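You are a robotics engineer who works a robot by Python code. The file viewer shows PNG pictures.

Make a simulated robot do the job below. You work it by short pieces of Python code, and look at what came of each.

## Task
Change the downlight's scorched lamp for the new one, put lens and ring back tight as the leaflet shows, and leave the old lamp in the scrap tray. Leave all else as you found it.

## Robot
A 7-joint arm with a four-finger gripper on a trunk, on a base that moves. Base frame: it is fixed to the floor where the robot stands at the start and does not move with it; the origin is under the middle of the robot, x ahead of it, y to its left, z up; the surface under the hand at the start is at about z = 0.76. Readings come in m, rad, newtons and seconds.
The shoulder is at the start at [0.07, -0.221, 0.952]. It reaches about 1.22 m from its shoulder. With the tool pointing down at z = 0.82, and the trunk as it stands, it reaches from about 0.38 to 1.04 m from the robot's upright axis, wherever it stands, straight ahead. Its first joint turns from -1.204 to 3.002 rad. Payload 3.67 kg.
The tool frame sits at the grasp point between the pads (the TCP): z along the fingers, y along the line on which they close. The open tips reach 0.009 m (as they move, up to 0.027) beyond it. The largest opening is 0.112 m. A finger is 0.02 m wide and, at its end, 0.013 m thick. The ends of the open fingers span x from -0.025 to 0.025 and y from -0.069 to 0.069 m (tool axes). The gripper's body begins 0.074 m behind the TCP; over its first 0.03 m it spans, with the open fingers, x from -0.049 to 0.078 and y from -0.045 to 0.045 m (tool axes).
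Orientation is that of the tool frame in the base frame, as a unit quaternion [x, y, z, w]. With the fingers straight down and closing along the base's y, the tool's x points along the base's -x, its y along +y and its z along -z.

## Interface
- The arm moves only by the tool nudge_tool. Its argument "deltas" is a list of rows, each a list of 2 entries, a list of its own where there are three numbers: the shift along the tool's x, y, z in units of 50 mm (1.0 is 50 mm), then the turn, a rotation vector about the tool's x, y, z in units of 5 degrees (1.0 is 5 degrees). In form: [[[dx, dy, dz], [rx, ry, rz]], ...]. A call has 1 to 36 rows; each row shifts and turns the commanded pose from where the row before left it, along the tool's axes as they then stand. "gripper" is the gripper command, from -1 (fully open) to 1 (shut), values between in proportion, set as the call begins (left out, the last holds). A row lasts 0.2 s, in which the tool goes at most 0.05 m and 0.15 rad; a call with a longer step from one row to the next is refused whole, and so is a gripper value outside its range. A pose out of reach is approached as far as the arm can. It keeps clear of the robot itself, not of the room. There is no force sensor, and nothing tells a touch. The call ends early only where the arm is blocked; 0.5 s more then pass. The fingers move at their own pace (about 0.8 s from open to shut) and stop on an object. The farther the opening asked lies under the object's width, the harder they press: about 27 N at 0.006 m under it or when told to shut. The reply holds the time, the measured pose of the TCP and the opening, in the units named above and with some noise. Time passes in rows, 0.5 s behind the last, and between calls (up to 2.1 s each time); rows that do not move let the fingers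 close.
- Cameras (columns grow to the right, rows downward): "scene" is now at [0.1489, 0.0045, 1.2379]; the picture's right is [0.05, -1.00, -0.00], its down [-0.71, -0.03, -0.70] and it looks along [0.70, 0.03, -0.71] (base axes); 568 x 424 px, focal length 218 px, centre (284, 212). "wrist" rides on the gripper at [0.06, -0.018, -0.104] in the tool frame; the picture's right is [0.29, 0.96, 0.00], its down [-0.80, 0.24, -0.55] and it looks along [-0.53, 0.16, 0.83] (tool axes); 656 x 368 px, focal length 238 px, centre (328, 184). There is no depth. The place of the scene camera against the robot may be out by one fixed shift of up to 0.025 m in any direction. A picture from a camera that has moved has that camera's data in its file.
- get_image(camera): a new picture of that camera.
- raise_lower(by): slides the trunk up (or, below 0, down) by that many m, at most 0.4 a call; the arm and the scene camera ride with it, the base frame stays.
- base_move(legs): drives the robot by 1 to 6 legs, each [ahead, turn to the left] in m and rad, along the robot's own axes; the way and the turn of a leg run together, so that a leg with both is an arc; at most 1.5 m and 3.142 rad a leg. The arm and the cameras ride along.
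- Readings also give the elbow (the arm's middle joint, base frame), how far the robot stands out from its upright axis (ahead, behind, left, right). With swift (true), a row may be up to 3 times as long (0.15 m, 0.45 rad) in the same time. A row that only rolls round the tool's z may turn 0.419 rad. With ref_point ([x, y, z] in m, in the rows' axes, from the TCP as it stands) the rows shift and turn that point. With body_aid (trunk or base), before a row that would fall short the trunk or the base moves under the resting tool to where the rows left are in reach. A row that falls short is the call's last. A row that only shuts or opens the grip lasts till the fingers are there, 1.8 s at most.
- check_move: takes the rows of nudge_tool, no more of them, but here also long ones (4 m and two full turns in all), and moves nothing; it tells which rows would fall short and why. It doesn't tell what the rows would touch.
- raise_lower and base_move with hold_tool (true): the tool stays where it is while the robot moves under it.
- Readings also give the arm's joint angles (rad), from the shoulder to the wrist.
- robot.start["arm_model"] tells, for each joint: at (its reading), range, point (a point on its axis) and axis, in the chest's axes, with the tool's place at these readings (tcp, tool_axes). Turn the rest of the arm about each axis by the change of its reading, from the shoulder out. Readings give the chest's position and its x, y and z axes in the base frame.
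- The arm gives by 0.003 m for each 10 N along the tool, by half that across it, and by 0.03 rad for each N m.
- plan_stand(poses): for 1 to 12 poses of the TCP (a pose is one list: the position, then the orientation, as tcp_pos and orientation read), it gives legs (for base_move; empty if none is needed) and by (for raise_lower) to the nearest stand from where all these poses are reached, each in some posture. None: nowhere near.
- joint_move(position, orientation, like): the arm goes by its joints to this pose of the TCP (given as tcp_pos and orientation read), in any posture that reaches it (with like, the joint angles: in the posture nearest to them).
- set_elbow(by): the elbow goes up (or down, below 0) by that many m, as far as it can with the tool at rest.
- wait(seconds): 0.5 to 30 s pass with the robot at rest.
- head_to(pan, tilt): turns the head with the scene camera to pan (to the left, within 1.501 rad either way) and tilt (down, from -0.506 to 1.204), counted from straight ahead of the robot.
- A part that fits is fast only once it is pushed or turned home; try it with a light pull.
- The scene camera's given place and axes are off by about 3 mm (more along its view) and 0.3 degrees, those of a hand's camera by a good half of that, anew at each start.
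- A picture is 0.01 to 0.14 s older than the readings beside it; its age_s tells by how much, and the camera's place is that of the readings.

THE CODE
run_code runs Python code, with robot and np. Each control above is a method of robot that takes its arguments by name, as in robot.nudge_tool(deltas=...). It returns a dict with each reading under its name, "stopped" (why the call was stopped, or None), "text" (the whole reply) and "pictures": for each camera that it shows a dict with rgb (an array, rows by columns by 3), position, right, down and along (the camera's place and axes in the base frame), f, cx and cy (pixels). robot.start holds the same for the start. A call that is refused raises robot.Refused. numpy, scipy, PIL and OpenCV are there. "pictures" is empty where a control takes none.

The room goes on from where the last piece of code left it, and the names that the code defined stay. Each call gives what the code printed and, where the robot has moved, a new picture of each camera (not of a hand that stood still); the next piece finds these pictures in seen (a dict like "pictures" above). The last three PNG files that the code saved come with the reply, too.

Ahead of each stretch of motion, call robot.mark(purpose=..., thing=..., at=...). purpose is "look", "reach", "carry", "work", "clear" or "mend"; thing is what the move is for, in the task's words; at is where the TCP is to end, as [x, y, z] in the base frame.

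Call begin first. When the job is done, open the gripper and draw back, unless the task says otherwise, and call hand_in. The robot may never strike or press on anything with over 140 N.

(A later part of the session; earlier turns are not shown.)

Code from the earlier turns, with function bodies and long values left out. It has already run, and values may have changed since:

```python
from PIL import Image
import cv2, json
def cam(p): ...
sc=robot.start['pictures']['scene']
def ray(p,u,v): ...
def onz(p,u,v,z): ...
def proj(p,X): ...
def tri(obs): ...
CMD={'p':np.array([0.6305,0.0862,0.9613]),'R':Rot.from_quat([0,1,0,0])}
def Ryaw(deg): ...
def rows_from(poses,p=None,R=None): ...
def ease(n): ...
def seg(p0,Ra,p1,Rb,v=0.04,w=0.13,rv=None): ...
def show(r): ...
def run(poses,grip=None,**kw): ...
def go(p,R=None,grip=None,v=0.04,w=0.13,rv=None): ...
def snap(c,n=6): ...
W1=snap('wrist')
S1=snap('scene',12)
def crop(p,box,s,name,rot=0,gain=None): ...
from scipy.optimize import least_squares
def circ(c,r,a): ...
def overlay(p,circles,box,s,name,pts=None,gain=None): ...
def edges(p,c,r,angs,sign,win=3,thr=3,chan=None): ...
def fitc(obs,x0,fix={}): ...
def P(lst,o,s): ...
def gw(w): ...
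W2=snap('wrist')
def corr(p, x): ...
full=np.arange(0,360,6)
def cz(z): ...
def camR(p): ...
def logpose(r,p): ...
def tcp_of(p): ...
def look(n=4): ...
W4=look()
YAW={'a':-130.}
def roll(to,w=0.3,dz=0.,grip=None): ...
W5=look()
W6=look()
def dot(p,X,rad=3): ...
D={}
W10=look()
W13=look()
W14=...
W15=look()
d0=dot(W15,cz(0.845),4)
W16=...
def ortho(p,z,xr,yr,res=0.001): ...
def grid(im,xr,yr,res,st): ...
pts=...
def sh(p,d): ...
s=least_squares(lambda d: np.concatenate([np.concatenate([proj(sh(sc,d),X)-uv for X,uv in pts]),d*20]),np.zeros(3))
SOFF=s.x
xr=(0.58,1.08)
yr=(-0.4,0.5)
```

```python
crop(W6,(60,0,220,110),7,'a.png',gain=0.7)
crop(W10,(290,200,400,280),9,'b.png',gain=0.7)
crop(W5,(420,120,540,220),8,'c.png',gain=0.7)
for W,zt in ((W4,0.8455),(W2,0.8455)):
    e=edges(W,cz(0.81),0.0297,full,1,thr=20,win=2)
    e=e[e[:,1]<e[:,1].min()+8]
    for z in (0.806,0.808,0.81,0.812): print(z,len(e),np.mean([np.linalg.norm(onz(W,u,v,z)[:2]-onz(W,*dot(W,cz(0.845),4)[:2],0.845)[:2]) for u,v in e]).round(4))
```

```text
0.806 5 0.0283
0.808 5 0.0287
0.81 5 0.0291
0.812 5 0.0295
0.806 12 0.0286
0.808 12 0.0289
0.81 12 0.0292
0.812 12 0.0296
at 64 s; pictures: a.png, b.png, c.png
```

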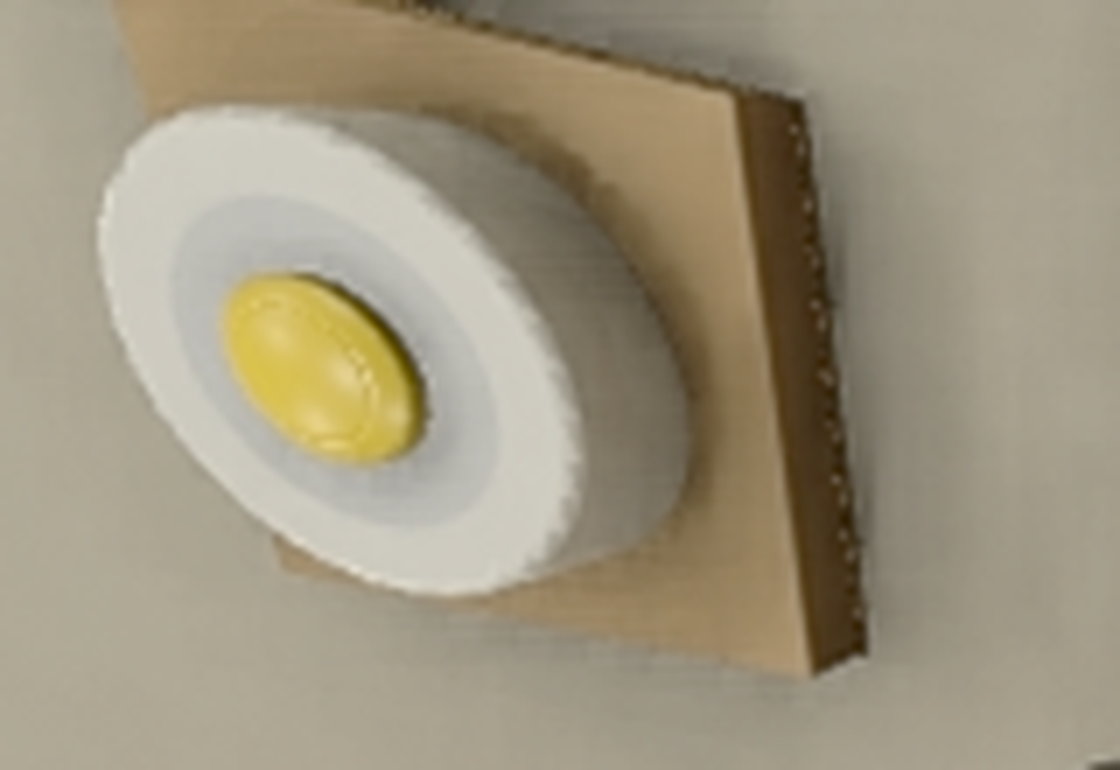

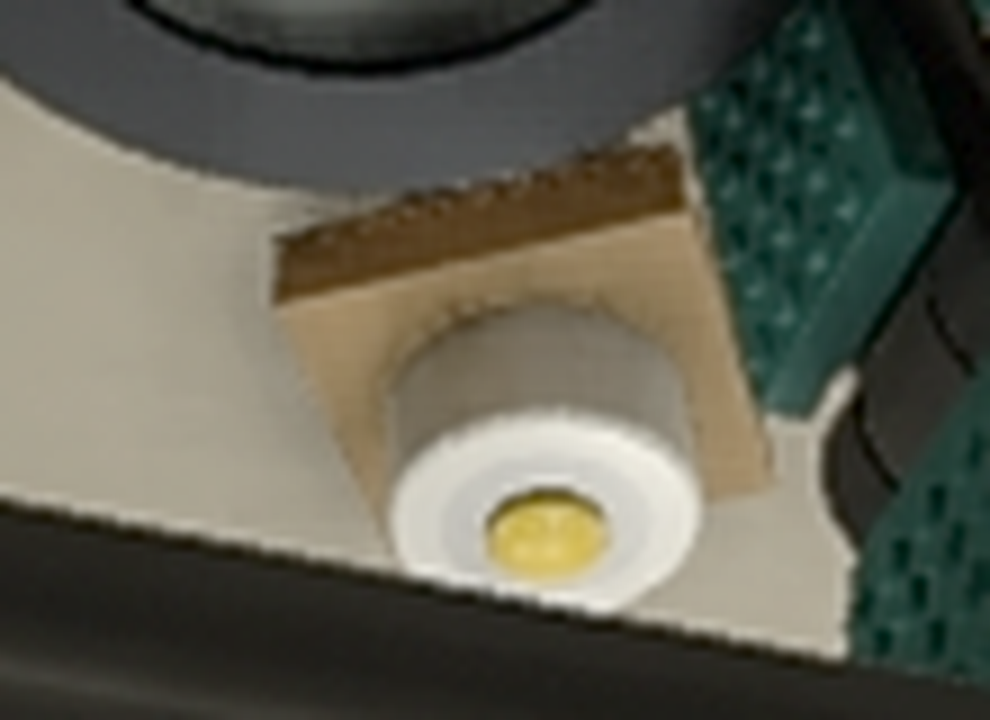

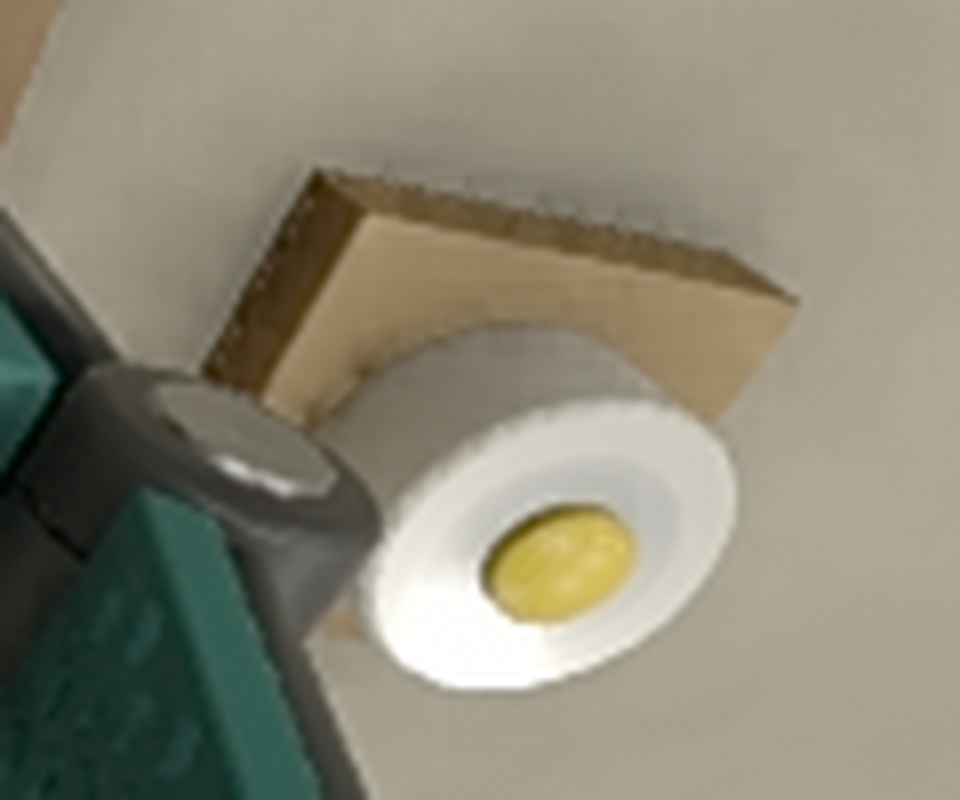

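```python
a6=lambda u,v:(W6,60+u/7,v/7); a10=lambda u,v:(W10,290+u/9,200+v/9); a5=lambda u,v:(W5,420+u/8,120+v/8)
print('near-right bottom',tri([a6(866,655),a10(680,148),a5(318,170)]))
print('near-right top',tri([a6(812,676),a10(688,210),a5(368,212)]))
print('far-right bottom',tri([a6(804,100),a10(275,238)]))
print('far-right top',tri([a6(735,93),a10(274,304)]))
print('near-left top',tri([a6(282,572),a10(773,487),a5(802,301)]))
NL=np.array([0.784,0.111])
obs=[]
for W,pl,o,s in ((W6,[(100,235),(140,130),(215,106),(330,125),(470,220),(560,350),(582,470),(545,570),(450,597),(320,560),(200,445),(120,330)],(60,0),7),(W5,[(370,600),(420,495),(520,425),(640,400),(715,425),(738,495),(695,590),(600,665),(490,691),(400,668)],(420,120),8),(W10,[(390,520),(430,445),(540,410),(660,440),(702,510),(670,575)],(290,200),9)):
    obs.append((W,P(pl,o,s)))
print(fitc(obs,[*NL,0.785,0.017]))
```

```text
near-right bottom (array([0.76159649, 0.08251045, 0.75932596]), [array([-0.16, -0.19]), array([0.27, 0.08]), array([-0.38,  0.03])])
near-right top (array([0.76177694, 0.0830006 , 0.76927079]), [array([-0.11, -0.39]), array([0.56, 0.16]), array([-0.58,  0.14])])
far-right bottom (array([0.81155718, 0.0871773 , 0.75779483]), [array([ 0.15, -0.11]), array([0.09, 0.05])])
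far-right top (array([0.81155172, 0.08765682, 0.7682256 ]), [array([ 0.09, -0.07]), array([0.05, 0.02])])
near-left top (array([0.75749304, 0.13235327, 0.7694927 ]), [array([ 1.03, -0.88]), array([0.93, 0.48]), array([-0.28,  0.31])])
(array([0.78433663, 0.10995756, 0.78709445, 0.0181423 ]), 0.6100242128549118)
at 64 s; pictures: none, as the robot has not moved
```

```python
def path(wps,yaw=None,v=0.04,rad=0.03,v0=0.015,v1=0.012,acc=0.012,t0=0.0,t1=1.0,w=0.14):
    pts=[CMD['p']]+[np.array(x,float) for x in wps]; dense=[pts[0]]
    for i in range(1,len(pts)-1):
        a,b,c=pts[i-1],pts[i],pts[i+1]; la=np.linalg.norm(b-a); lc=np.linalg.norm(c-b)
        ra=min(rad,la/2); rc=min(rad,lc/2); A=b+(a-b)*ra/la; Cc=b+(c-b)*rc/lc
        for s in np.linspace(0,1,20): dense.append((1-s)**2*A+2*s*(1-s)*b+s*s*Cc)
    dense.append(pts[-1]); dense=np.array(dense); S=np.r_[0,np.cumsum(np.linalg.norm(np.diff(dense,axis=0),axis=1))]; L=S[-1]
    y0=YAW['a']; y1=y0 if yaw is None else yaw
    if y1!=y0: v=min(v,w*L*(t1-t0)/abs(np.radians(y1-y0)))
    n=1
    while True:
        k=np.arange(n); st=np.minimum(np.minimum(v0+acc*k,v1+acc*k[::-1]),v)
        if st.sum()>=L: break
        n+=1
    ss=np.cumsum(st)*L/st.sum()
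    out=[(np.array([np.interp(s,S,dense[:,j]) for j in range(3)]),Ryaw(y0+(y1-y0)*np.clip((s/L-t0)/(t1-t0),0,1))) for s in ss]
    return out,y1
def fly(wps,yaw=None,grip=None,**kw):
    ps,y1=path(wps,yaw,**kw); r=run(ps,grip); YAW['a']=y1; return r
robot.mark(purpose='carry',thing='ring, to the table',at=[0.757,-0.20,0.788])
r=fly([[0.7758,-0.0283,0.87],[0.7758,-0.0283,0.91],[0.757,-0.20,0.89],[0.757,-0.20,0.793]],yaw=187,t0=0.2,t1=0.8,v0=0.008,acc=0.008,rad=0.035)
W17=look(); S17=snap('scene')
crop(S17,(260,120,380,220),9,'b.png',gain=0.8)
```

```text
t 67.4 tcp [0.7576, -0.2006, 0.7914] yaw,tilt [-172.78    0.     -0.  ] w 0.0579 stopped None
  q [2.042, 0.735, 1.049, 1.77, -1.264, -1.325, -2.361] err mm [ 0.6 -0.6 -1.6] rot err deg [-0.   -0.    0.22] chest [0.0006, -0.0007, 0.9519]
  cam-tcp [ 0.7569 -0.2006  0.7925] err [-0.1 -0.6 -0.5] rot err [-0.07  0.04  0.13]
at 67 s; pictures: scene, wrist, b.png
```

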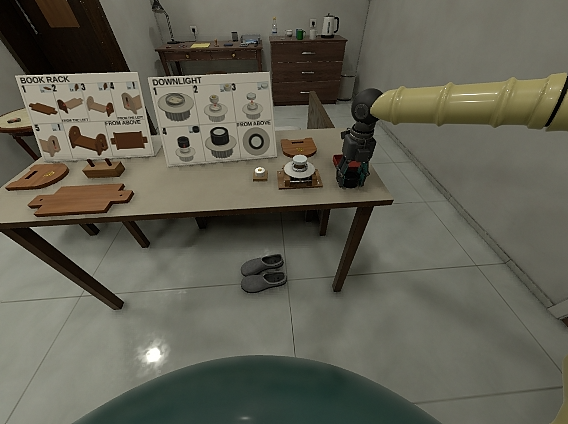

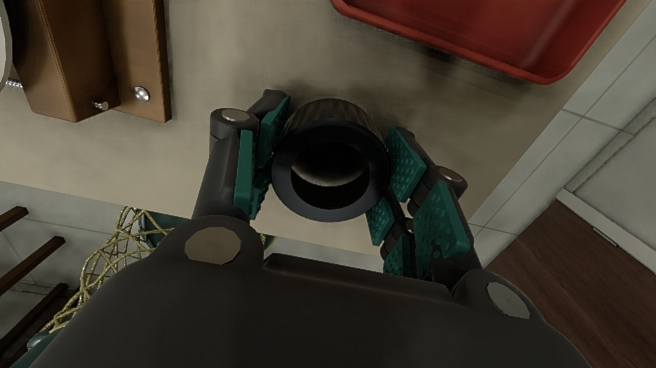

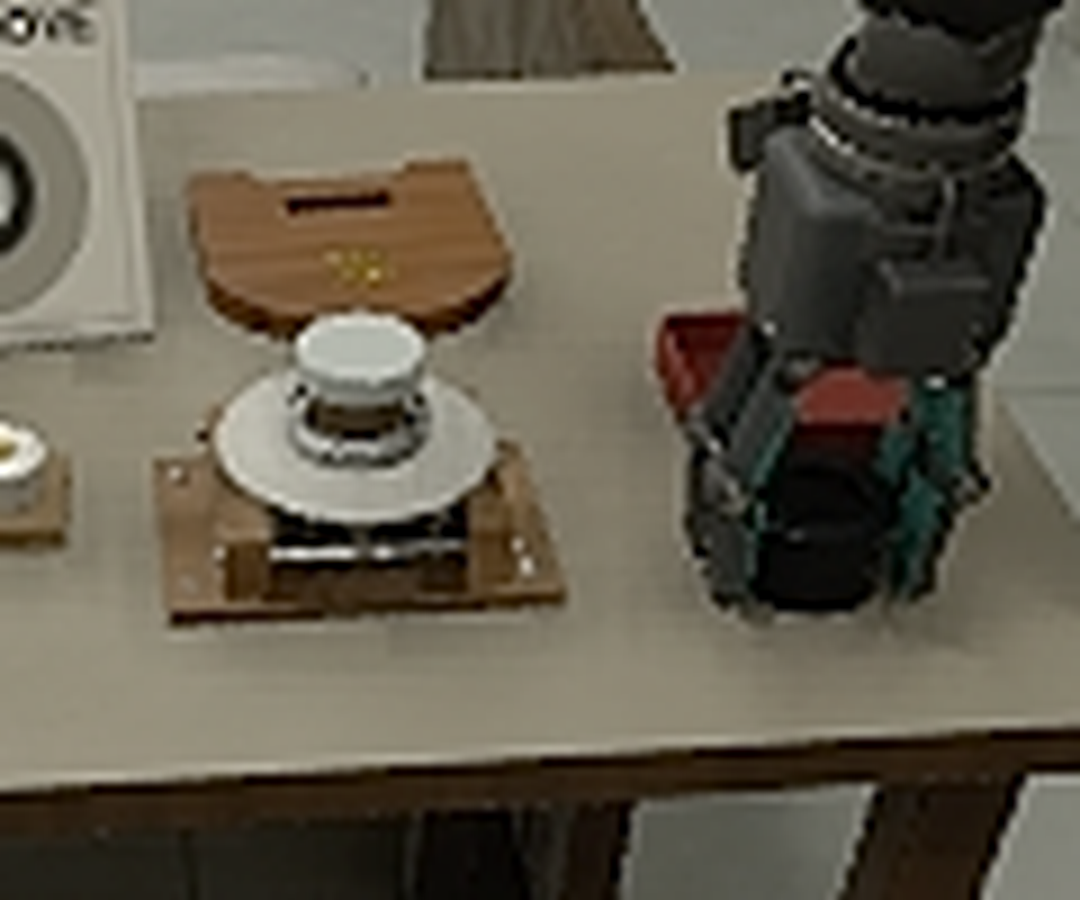

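```python
r=run([(np.array([0.757,-0.20,z]),CMD['R']) for z in (0.7895,0.7865)])
W18=look()
crop(W18,(200,40,460,280),4,'a.png',gain=0.55)
crop(W17,(200,40,460,280),4,'b.png',gain=0.55)
```

```text
t 68.1 tcp [0.7568, -0.2004, 0.7873] yaw,tilt [-172.78    0.     -0.  ] w 0.0579 stopped None
  q [2.039, 0.735, 1.044, 1.772, -1.267, -1.318, -2.36] err mm [-0.2 -0.4  0.8] rot err deg [-0.   -0.    0.22] chest [0.0004, -0.0007, 0.952]
  cam-tcp [ 0.7569 -0.2002  0.7873] err [-0.1 -0.2  0.8] rot err [-0.   -0.03  0.16]
at 68 s; pictures: scene, wrist, a.png, b.png
```

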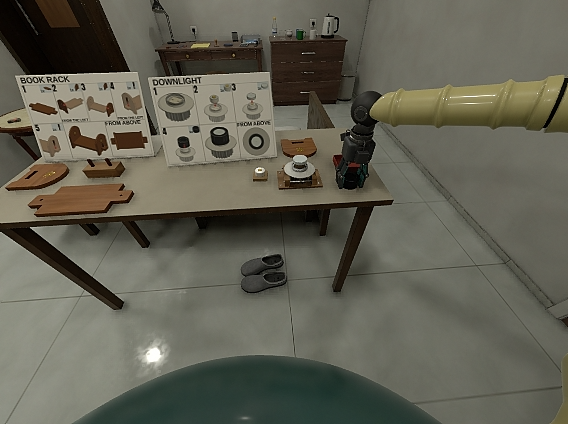

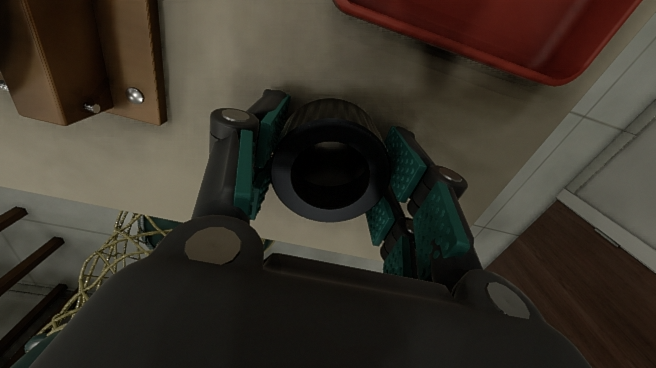

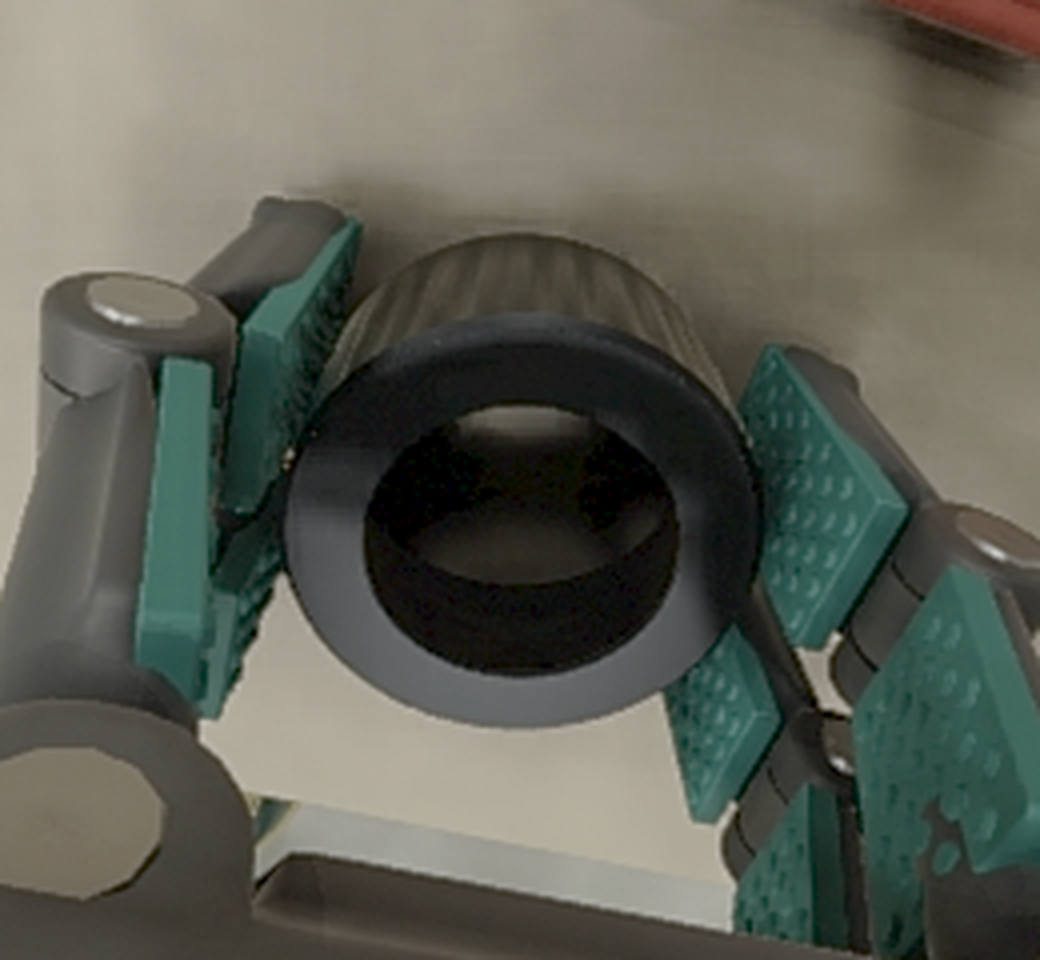

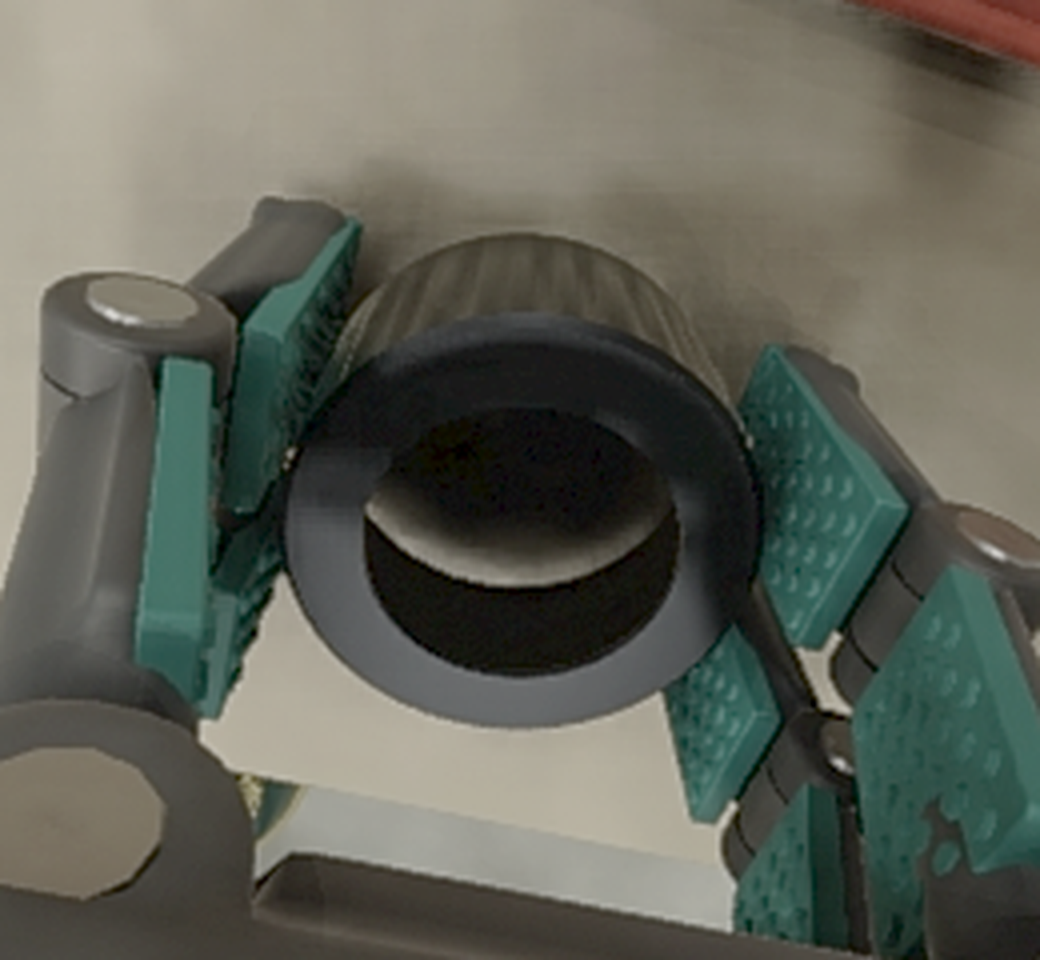

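```python
robot.mark(purpose='clear',thing='ring',at=[0.757,-0.20,0.84])
r=run([(CMD['p']+[0,0,0.0005],CMD['R'])],grip=gw(0.076))
robot.mark(purpose='reach',thing='lens',at=[0.7757,-0.029,0.862])
r=fly([[0.757,-0.20,0.875],[0.767,-0.105,0.885]],v0=0.012,v1=0.02,rad=0.035)
W19=look(6); 
uv=proj(W19,cz(0.825)); print(uv)
crop(W19,(int(uv[0]-70),int(uv[1]-60),int(uv[0]+70),int(uv[1]+60)),8,'a.png',gain=0.8)
```

```text
t 69.0 tcp [0.7571, -0.2, 0.7854] yaw,tilt [-172.78    0.     -0.  ] w 0.0762 stopped None
  q [2.039, 0.733, 1.044, 1.772, -1.267, -1.316, -2.358] err mm [ 0.1  0.  -1.6] rot err deg [-0.   -0.    0.22] chest [0.0006, -0.0008, 0.9519]
t 70.9 tcp [0.7666, -0.1054, 0.8823] yaw,tilt [-172.78    0.     -0.  ] w 0.0762 stopped None
  q [2.103, 0.576, 1.127, 1.677, -1.143, -1.408, -2.3] err mm [-0.4 -0.4 -2.7] rot err deg [-0.   -0.    0.22] chest [0.0012, -0.0005, 0.9512]
  cam-tcp [ 0.7668 -0.1054  0.883 ] err [-0.2 -0.4 -2. ] rot err [-0.11  0.    0.13]
[220.98561157  71.4168654 ]
at 71 s; pictures: scene, wrist, a.png
```

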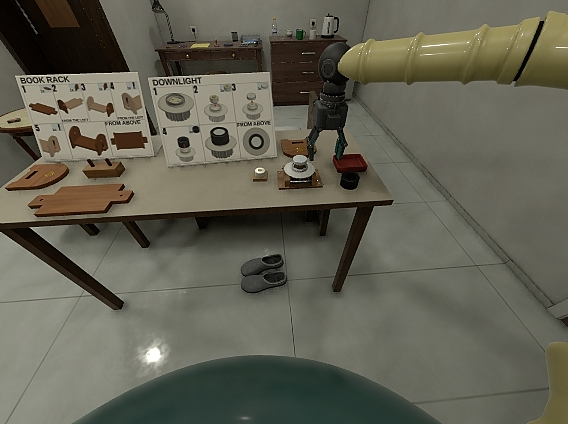

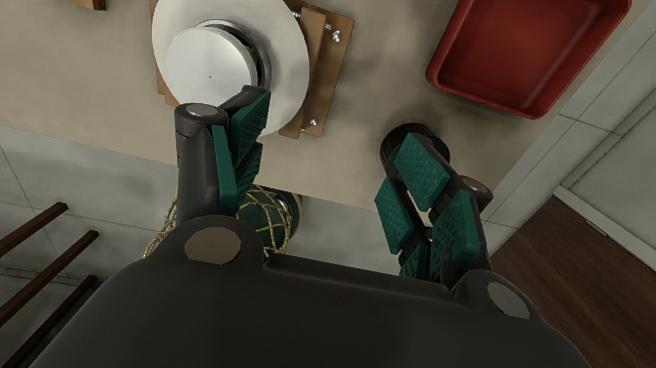

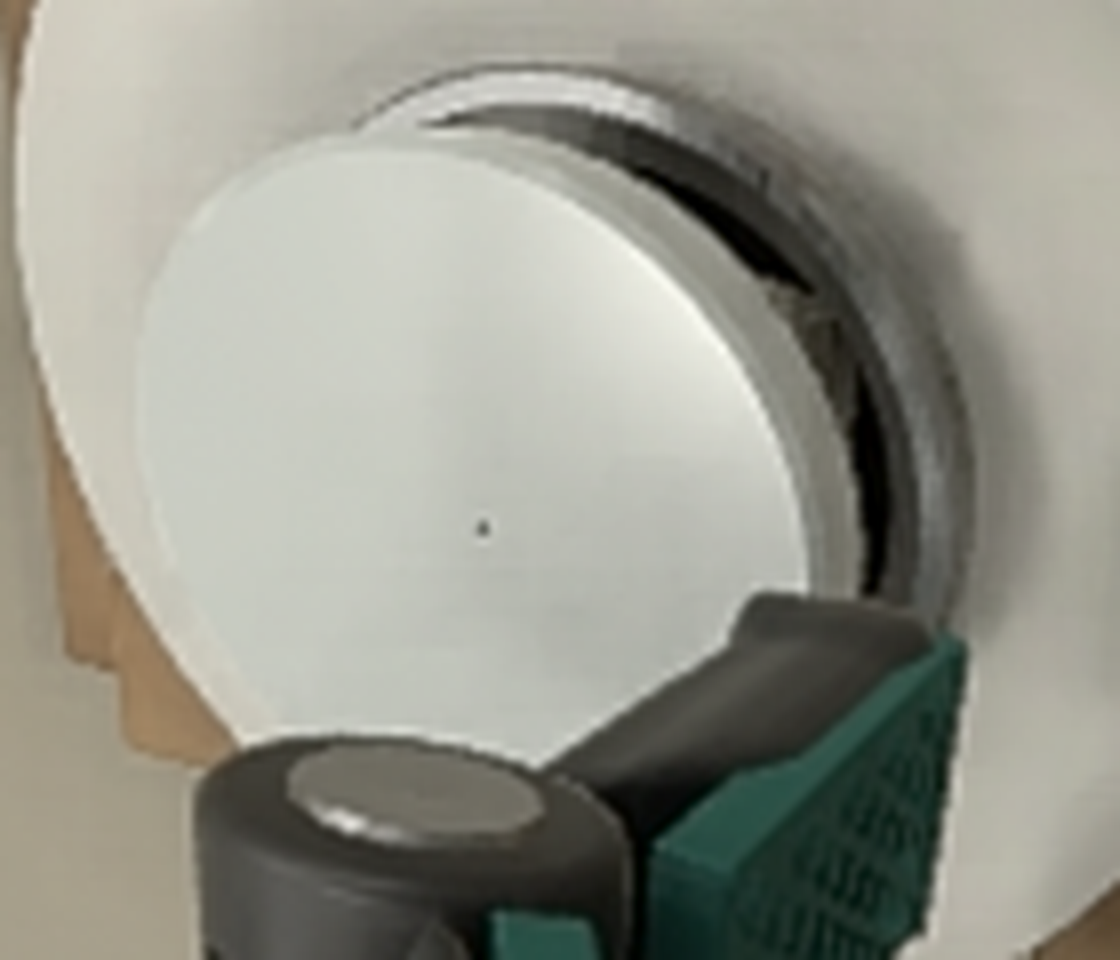

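```python
o=(int(uv[0]-70),int(uv[1]-60))
d19=(o[0]+483/8,o[1]+528/8)
X,res=tri([(W19,*d19)]+[(globals()[n],*D[n][:2]) for n in D]); print(X,res)
C=X[:2].copy()
c19=onz(W19,*d19,X[2]); print(c19)
top=P([(140,350),(170,250),(250,175),(380,150),(500,172),(620,240),(720,345),(785,460),(808,580),(150,480),(185,590)],o,8)
print('lens top',fitc([(W19,top)],[*C,0.843,0.024],{'x':c19[0],'y':c19[1]}))
bot=P([(440,126),(540,140),(640,180),(740,260),(810,360),(850,460),(862,580)],o,8)
for rr in (0.0235,0.024,0.0245): print('lens bottom',fitc([(W19,bot)],[*C,0.835,rr],{'x':c19[0],'y':c19[1],'r':rr}))
no=P([(360,125),(430,82),(530,66),(640,85),(760,160),(860,270),(925,380),(955,500),(945,600)],o,8)
ni=P([(425,124),(520,106),(620,120),(740,190),(830,290),(895,400),(920,510),(915,600)],o,8)
print('neck out',fitc([(W19,no)],[*C,0.82,0.025],{'x':c19[0],'y':c19[1]}))
print('neck in',fitc([(W19,ni)],[*C,0.82,0.025],{'x':c19[0],'y':c19[1]}))
```

```text
[ 0.77581421 -0.02915652  0.8448274 ] [array([-1.65, -0.11]), array([0.17, 0.29]), array([-1.17,  0.55]), array([-0.59, -0.24]), array([-2.72,  0.23]), array([-0.19, -1.85]), array([-0.56, -0.16])]
[ 0.7761345  -0.02998389  0.8448274 ]
lens top (array([ 0.7761345 , -0.02998389,  0.84541731,  0.02202819]), 0.2267716540307282)
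lens bottom (array([ 0.7761345 , -0.02998389,  0.83507613,  0.0235    ]), 0.2298217929960065)
lens bottom (array([ 0.7761345 , -0.02998389,  0.83700552,  0.024     ]), 0.44761453840472687)
lens bottom (array([ 0.7761345 , -0.02998389,  0.83891108,  0.0245    ]), 0.6555520123657016)
neck out (array([ 0.7761345 , -0.02998389,  0.81933336,  0.02665548]), 0.3248599339667324)
neck in (array([ 0.7761345 , -0.02998389,  0.82135709,  0.02433561]), 0.3714940159774571)
at 71 s; pictures: none, as the robot has not moved
```

```python
def toolcam(p):
    t,R=tcp_of(p); q=dict(p); q['position']=R.inv().apply(np.array(p['position'])-t)
    for k in ('right','down','along'): q[k]=R.inv().apply(np.array(p[k]))
    return q
TC=toolcam(W18); print(cam(TC))
def ony(p,u,v,y):
    o,d=ray(p,u,v); return o+d*(y-o[1])/d[1]
print('left tip',ony(TC,200+360/4,40+222/4,-0.029),'right tip',ony(TC,200+775/4,40+346/4,0.029))
r=fly([[0.7758,-0.0286,0.887],[0.7758,-0.0286,0.8635]],grip=gw(0.062),v0=0.02,v1=0.008,rad=0.02)
W20=look(6); d=dot(W20,cz(0.845),4); print(d, onz(W20,*d[:2],0.8448))
crop(W20,(230,60,430,240),5,'a.png',gain=0.9)
S20=snap('scene');crop(S20,(270,125,330,190),14,'b.png',gain=0.8)
```

```text
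{'position': [0.0598, -0.0183, -0.1037], 'right': [0.288, 0.9577, 0.0003], 'down': [-0.797, 0.2398, -0.5543], 'along': [-0.5309, 0.1593, 0.8322], 'f': 237.5, 'cx': 328.0, 'cy': 184.0, 'age_s': 0.041, 'rgb': (368, 656, 3)}
left tip [ 0.02389204 -0.029       0.02960331] right tip [0.02648856 0.029      0.02107285]
t 72.2 tcp [0.7761, -0.0294, 0.8621] yaw,tilt [-1.7278e+02  1.1000e-01 -1.2000e-01] w 0.062 stopped None
  q [2.056, 0.449, 1.145, 1.618, -1.138, -1.372, -2.236] err mm [ 0.3 -0.8 -1.4] rot err deg [-0.12  0.11  0.22] chest [0.0011, 0.0005, 0.9531]
  cam-tcp [ 0.776  -0.0293  0.8621] err [ 0.2 -0.7 -1.4] rot err [ 0.04 -0.02  0.17]
(np.float64(330.8820142615707), np.float64(157.6848674290641), np.float64(33.593363557605244)) [ 0.77647056 -0.03043266  0.8448    ]
at 72 s; pictures: scene, wrist, a.png, b.png
```

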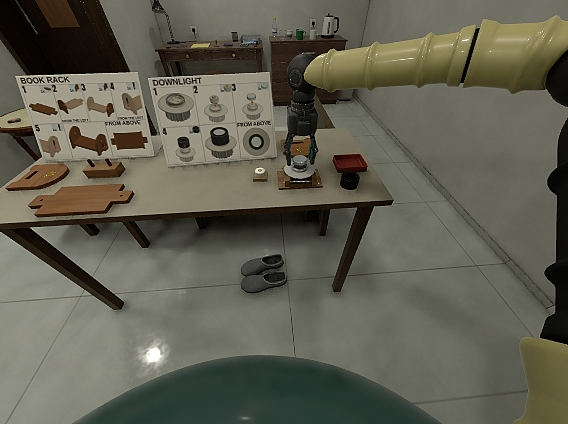

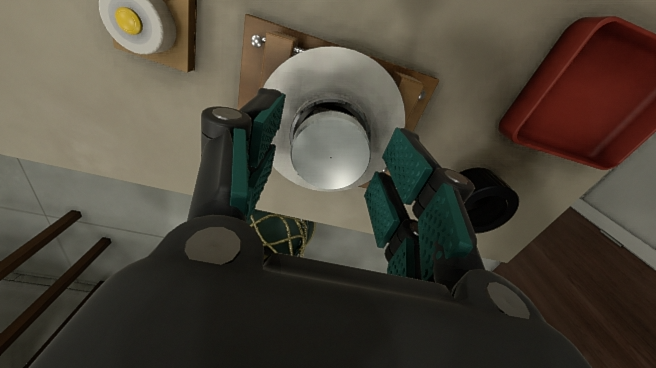

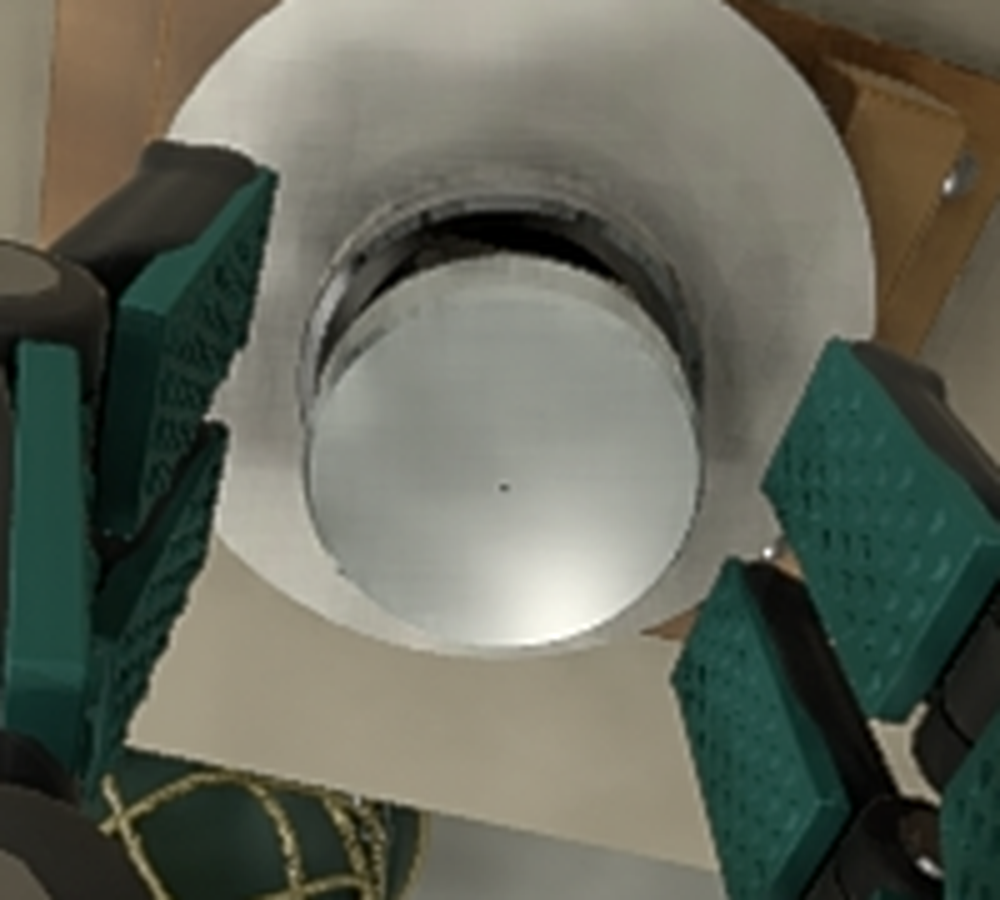

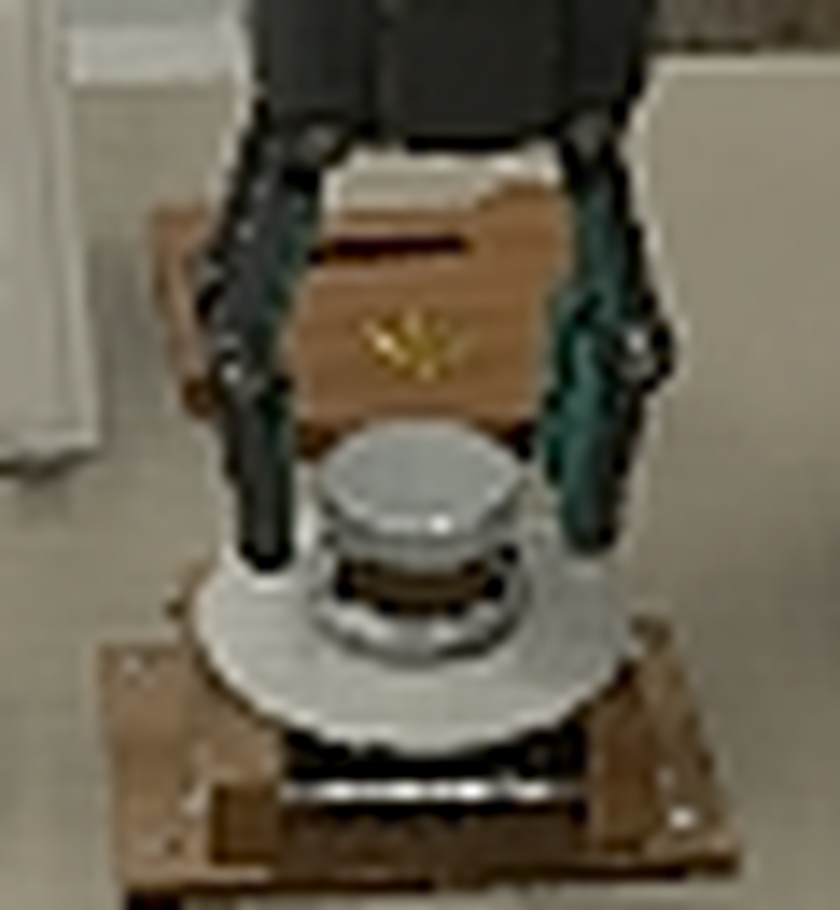

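```python
r=run([(np.array([0.7759,-0.0291,0.8620]),CMD['R'])]*3,grip=gw(0.0395))
W21=look(6); dL=dot(W21,cz(0.845),4); print(dL, onz(W21,*dL[:2],0.8448)); LENS_CMD=CMD['p'].copy()
crop(W21,(230,60,430,240),5,'a.png',gain=0.9)
```

```text
t 73.1 tcp [0.7751, -0.0294, 0.8621] yaw,tilt [-1.7278e+02  1.1000e-01 -1.0000e-02] w 0.0442 stopped None
  q [2.056, 0.449, 1.145, 1.618, -1.138, -1.37, -2.236] err mm [-0.8 -0.3  0.1] rot err deg [-0.01  0.11  0.22] chest [0.001, 0.0006, 0.9531]
  cam-tcp [ 0.7766 -0.0285  0.8615] err [ 0.7  0.6 -0.5] rot err [-0.09  0.14  0.17]
(np.float64(329.9094830713215), np.float64(157.89622398983866), np.float64(26.73598594787353)) [ 0.77712507 -0.02910931  0.8448    ]
at 73 s; pictures: scene, wrist, a.png
```

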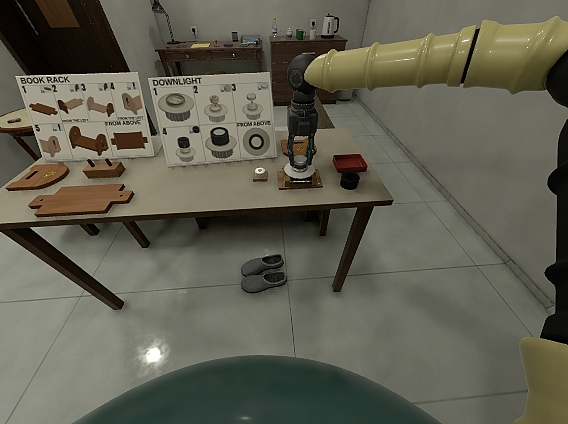

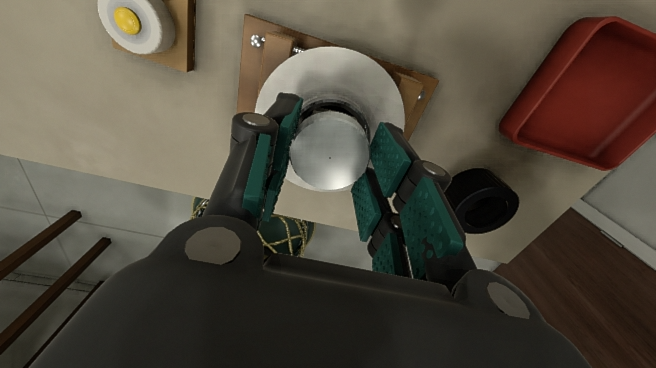

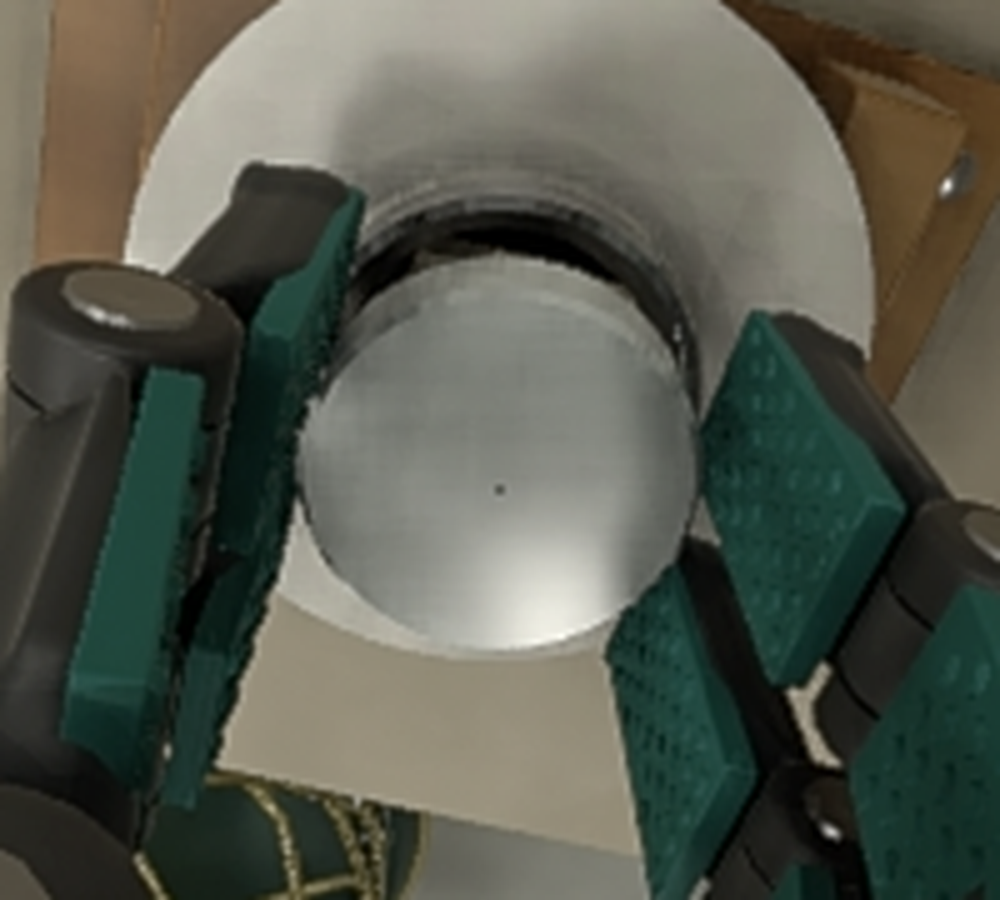

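```python
robot.mark(purpose='carry',thing='lens, to the table',at=[0.695,0.105,0.788])
r=fly([[0.7759,-0.0291,0.890]],v0=0.005,acc=0.005,v1=0.012)
W22=look(6); print(dot(W22,tcp_of(W22)[0]-[0,0,0.017],4))
crop(W22,(230,60,430,240),5,'a.png',gain=0.9)
S22=snap('scene');crop(S22,(270,125,330,190),14,'b.png',gain=0.8)
```

```text
t 74.3 tcp [0.7753, -0.0292, 0.8876] yaw,tilt [-1.7278e+02  1.1000e-01 -1.0000e-02] w 0.0442 stopped None
  q [2.086, 0.447, 1.152, 1.604, -1.108, -1.396, -2.25] err mm [-0.6 -0.1 -2.4] rot err deg [-0.01  0.11  0.22] chest [0.0011, 0.0007, 0.953]
  cam-tcp [ 0.7751 -0.0293  0.8873] err [-0.8 -0.2 -2.7] rot err [0.01 0.08 0.07]
(np.float64(329.9195122758924), np.float64(157.90815835659393), np.float64(27.009773784474916))
at 74 s; pictures: scene, wrist, a.png, b.png
```

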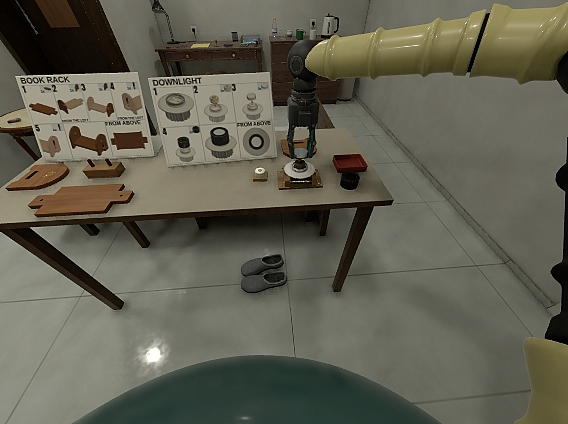

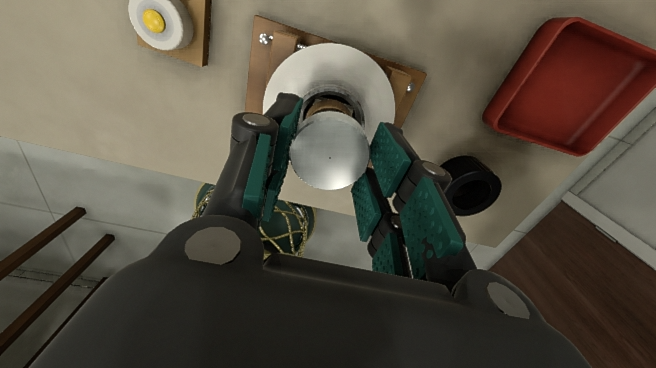

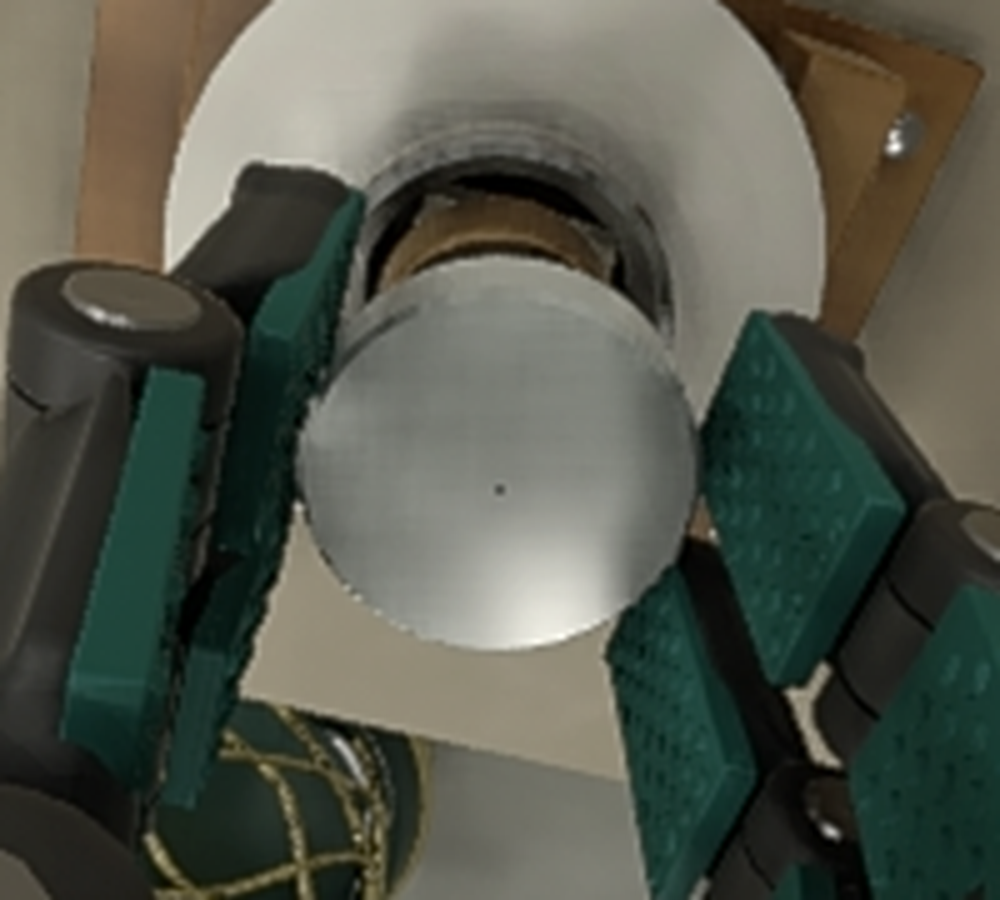

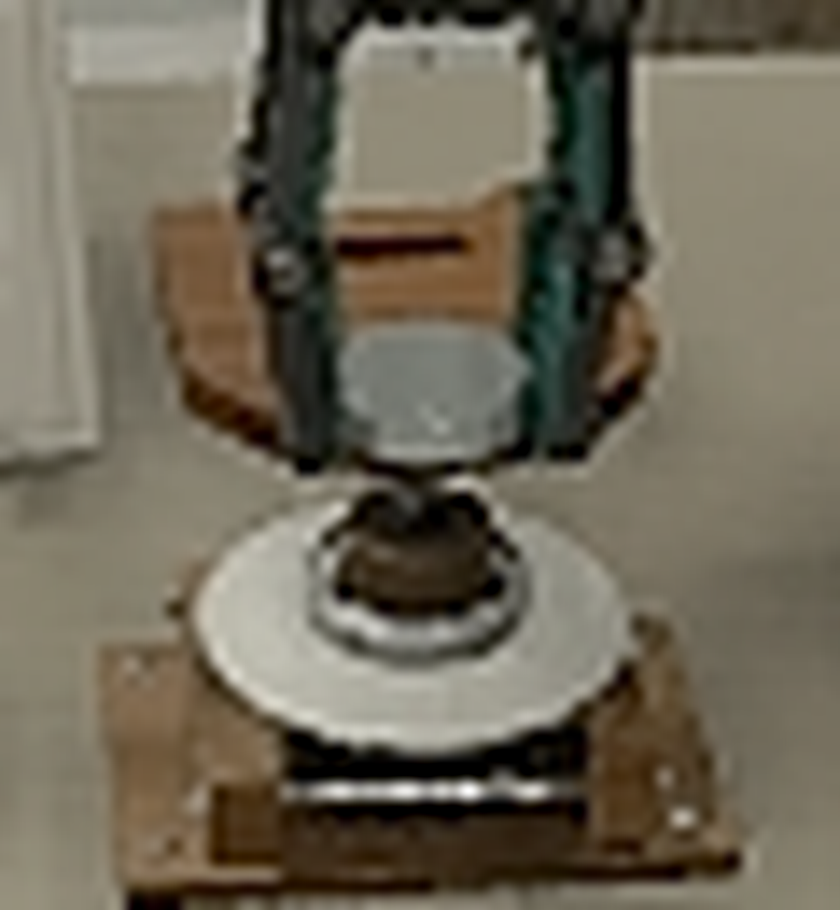

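```python
r=fly([[0.694,0.108,0.885],[0.694,0.108,0.791]],v0=0.015,v1=0.008,rad=0.04)
W23=look(6)
r=run([(np.array([0.694,0.108,z]),CMD['R']) for z in (0.788,0.7858)])
W24=look(6); print(dot(W24,tcp_of(W24)[0]-[0,0,0.017],4))
crop(W23,(230,60,430,240),5,'a.png',gain=0.9)
crop(W24,(230,60,430,240),5,'b.png',gain=0.9)
```

```text
t 76.5 tcp [0.6932, 0.109, 0.789] yaw,tilt [-1.7278e+02  1.1000e-01 -1.0000e-02] w 0.0442 stopped None
  q [2.012, 0.262, 1.145, 1.723, -1.169, -1.234, -1.967] err mm [-0.8  1.  -2. ] rot err deg [-0.01  0.11  0.22] chest [0.0002, 0.0005, 0.9525]
  cam-tcp [0.6931 0.108  0.7895] err [-0.9 -0.  -1.5] rot err [-0.01  0.11  0.17]
t 77.1 tcp [0.694, 0.1076, 0.7866] yaw,tilt [-172.78    0.     -0.  ] w 0.0442 stopped None
  q [2.012, 0.26, 1.141, 1.724, -1.173, -1.229, -1.965] err mm [ 0.  -0.4  0.8] rot err deg [-0.   -0.    0.22] chest [-0.0003, 0.0006, 0.9527]
  cam-tcp [0.6927 0.1082 0.7876] err [-1.3  0.2  1.8] rot err [-0.18 -0.07  0.14]
(np.float64(329.88748157904143), np.float64(157.88915257393887), np.float64(23.799953560456885))
at 77 s; pictures: scene, wrist, a.png, b.png
```

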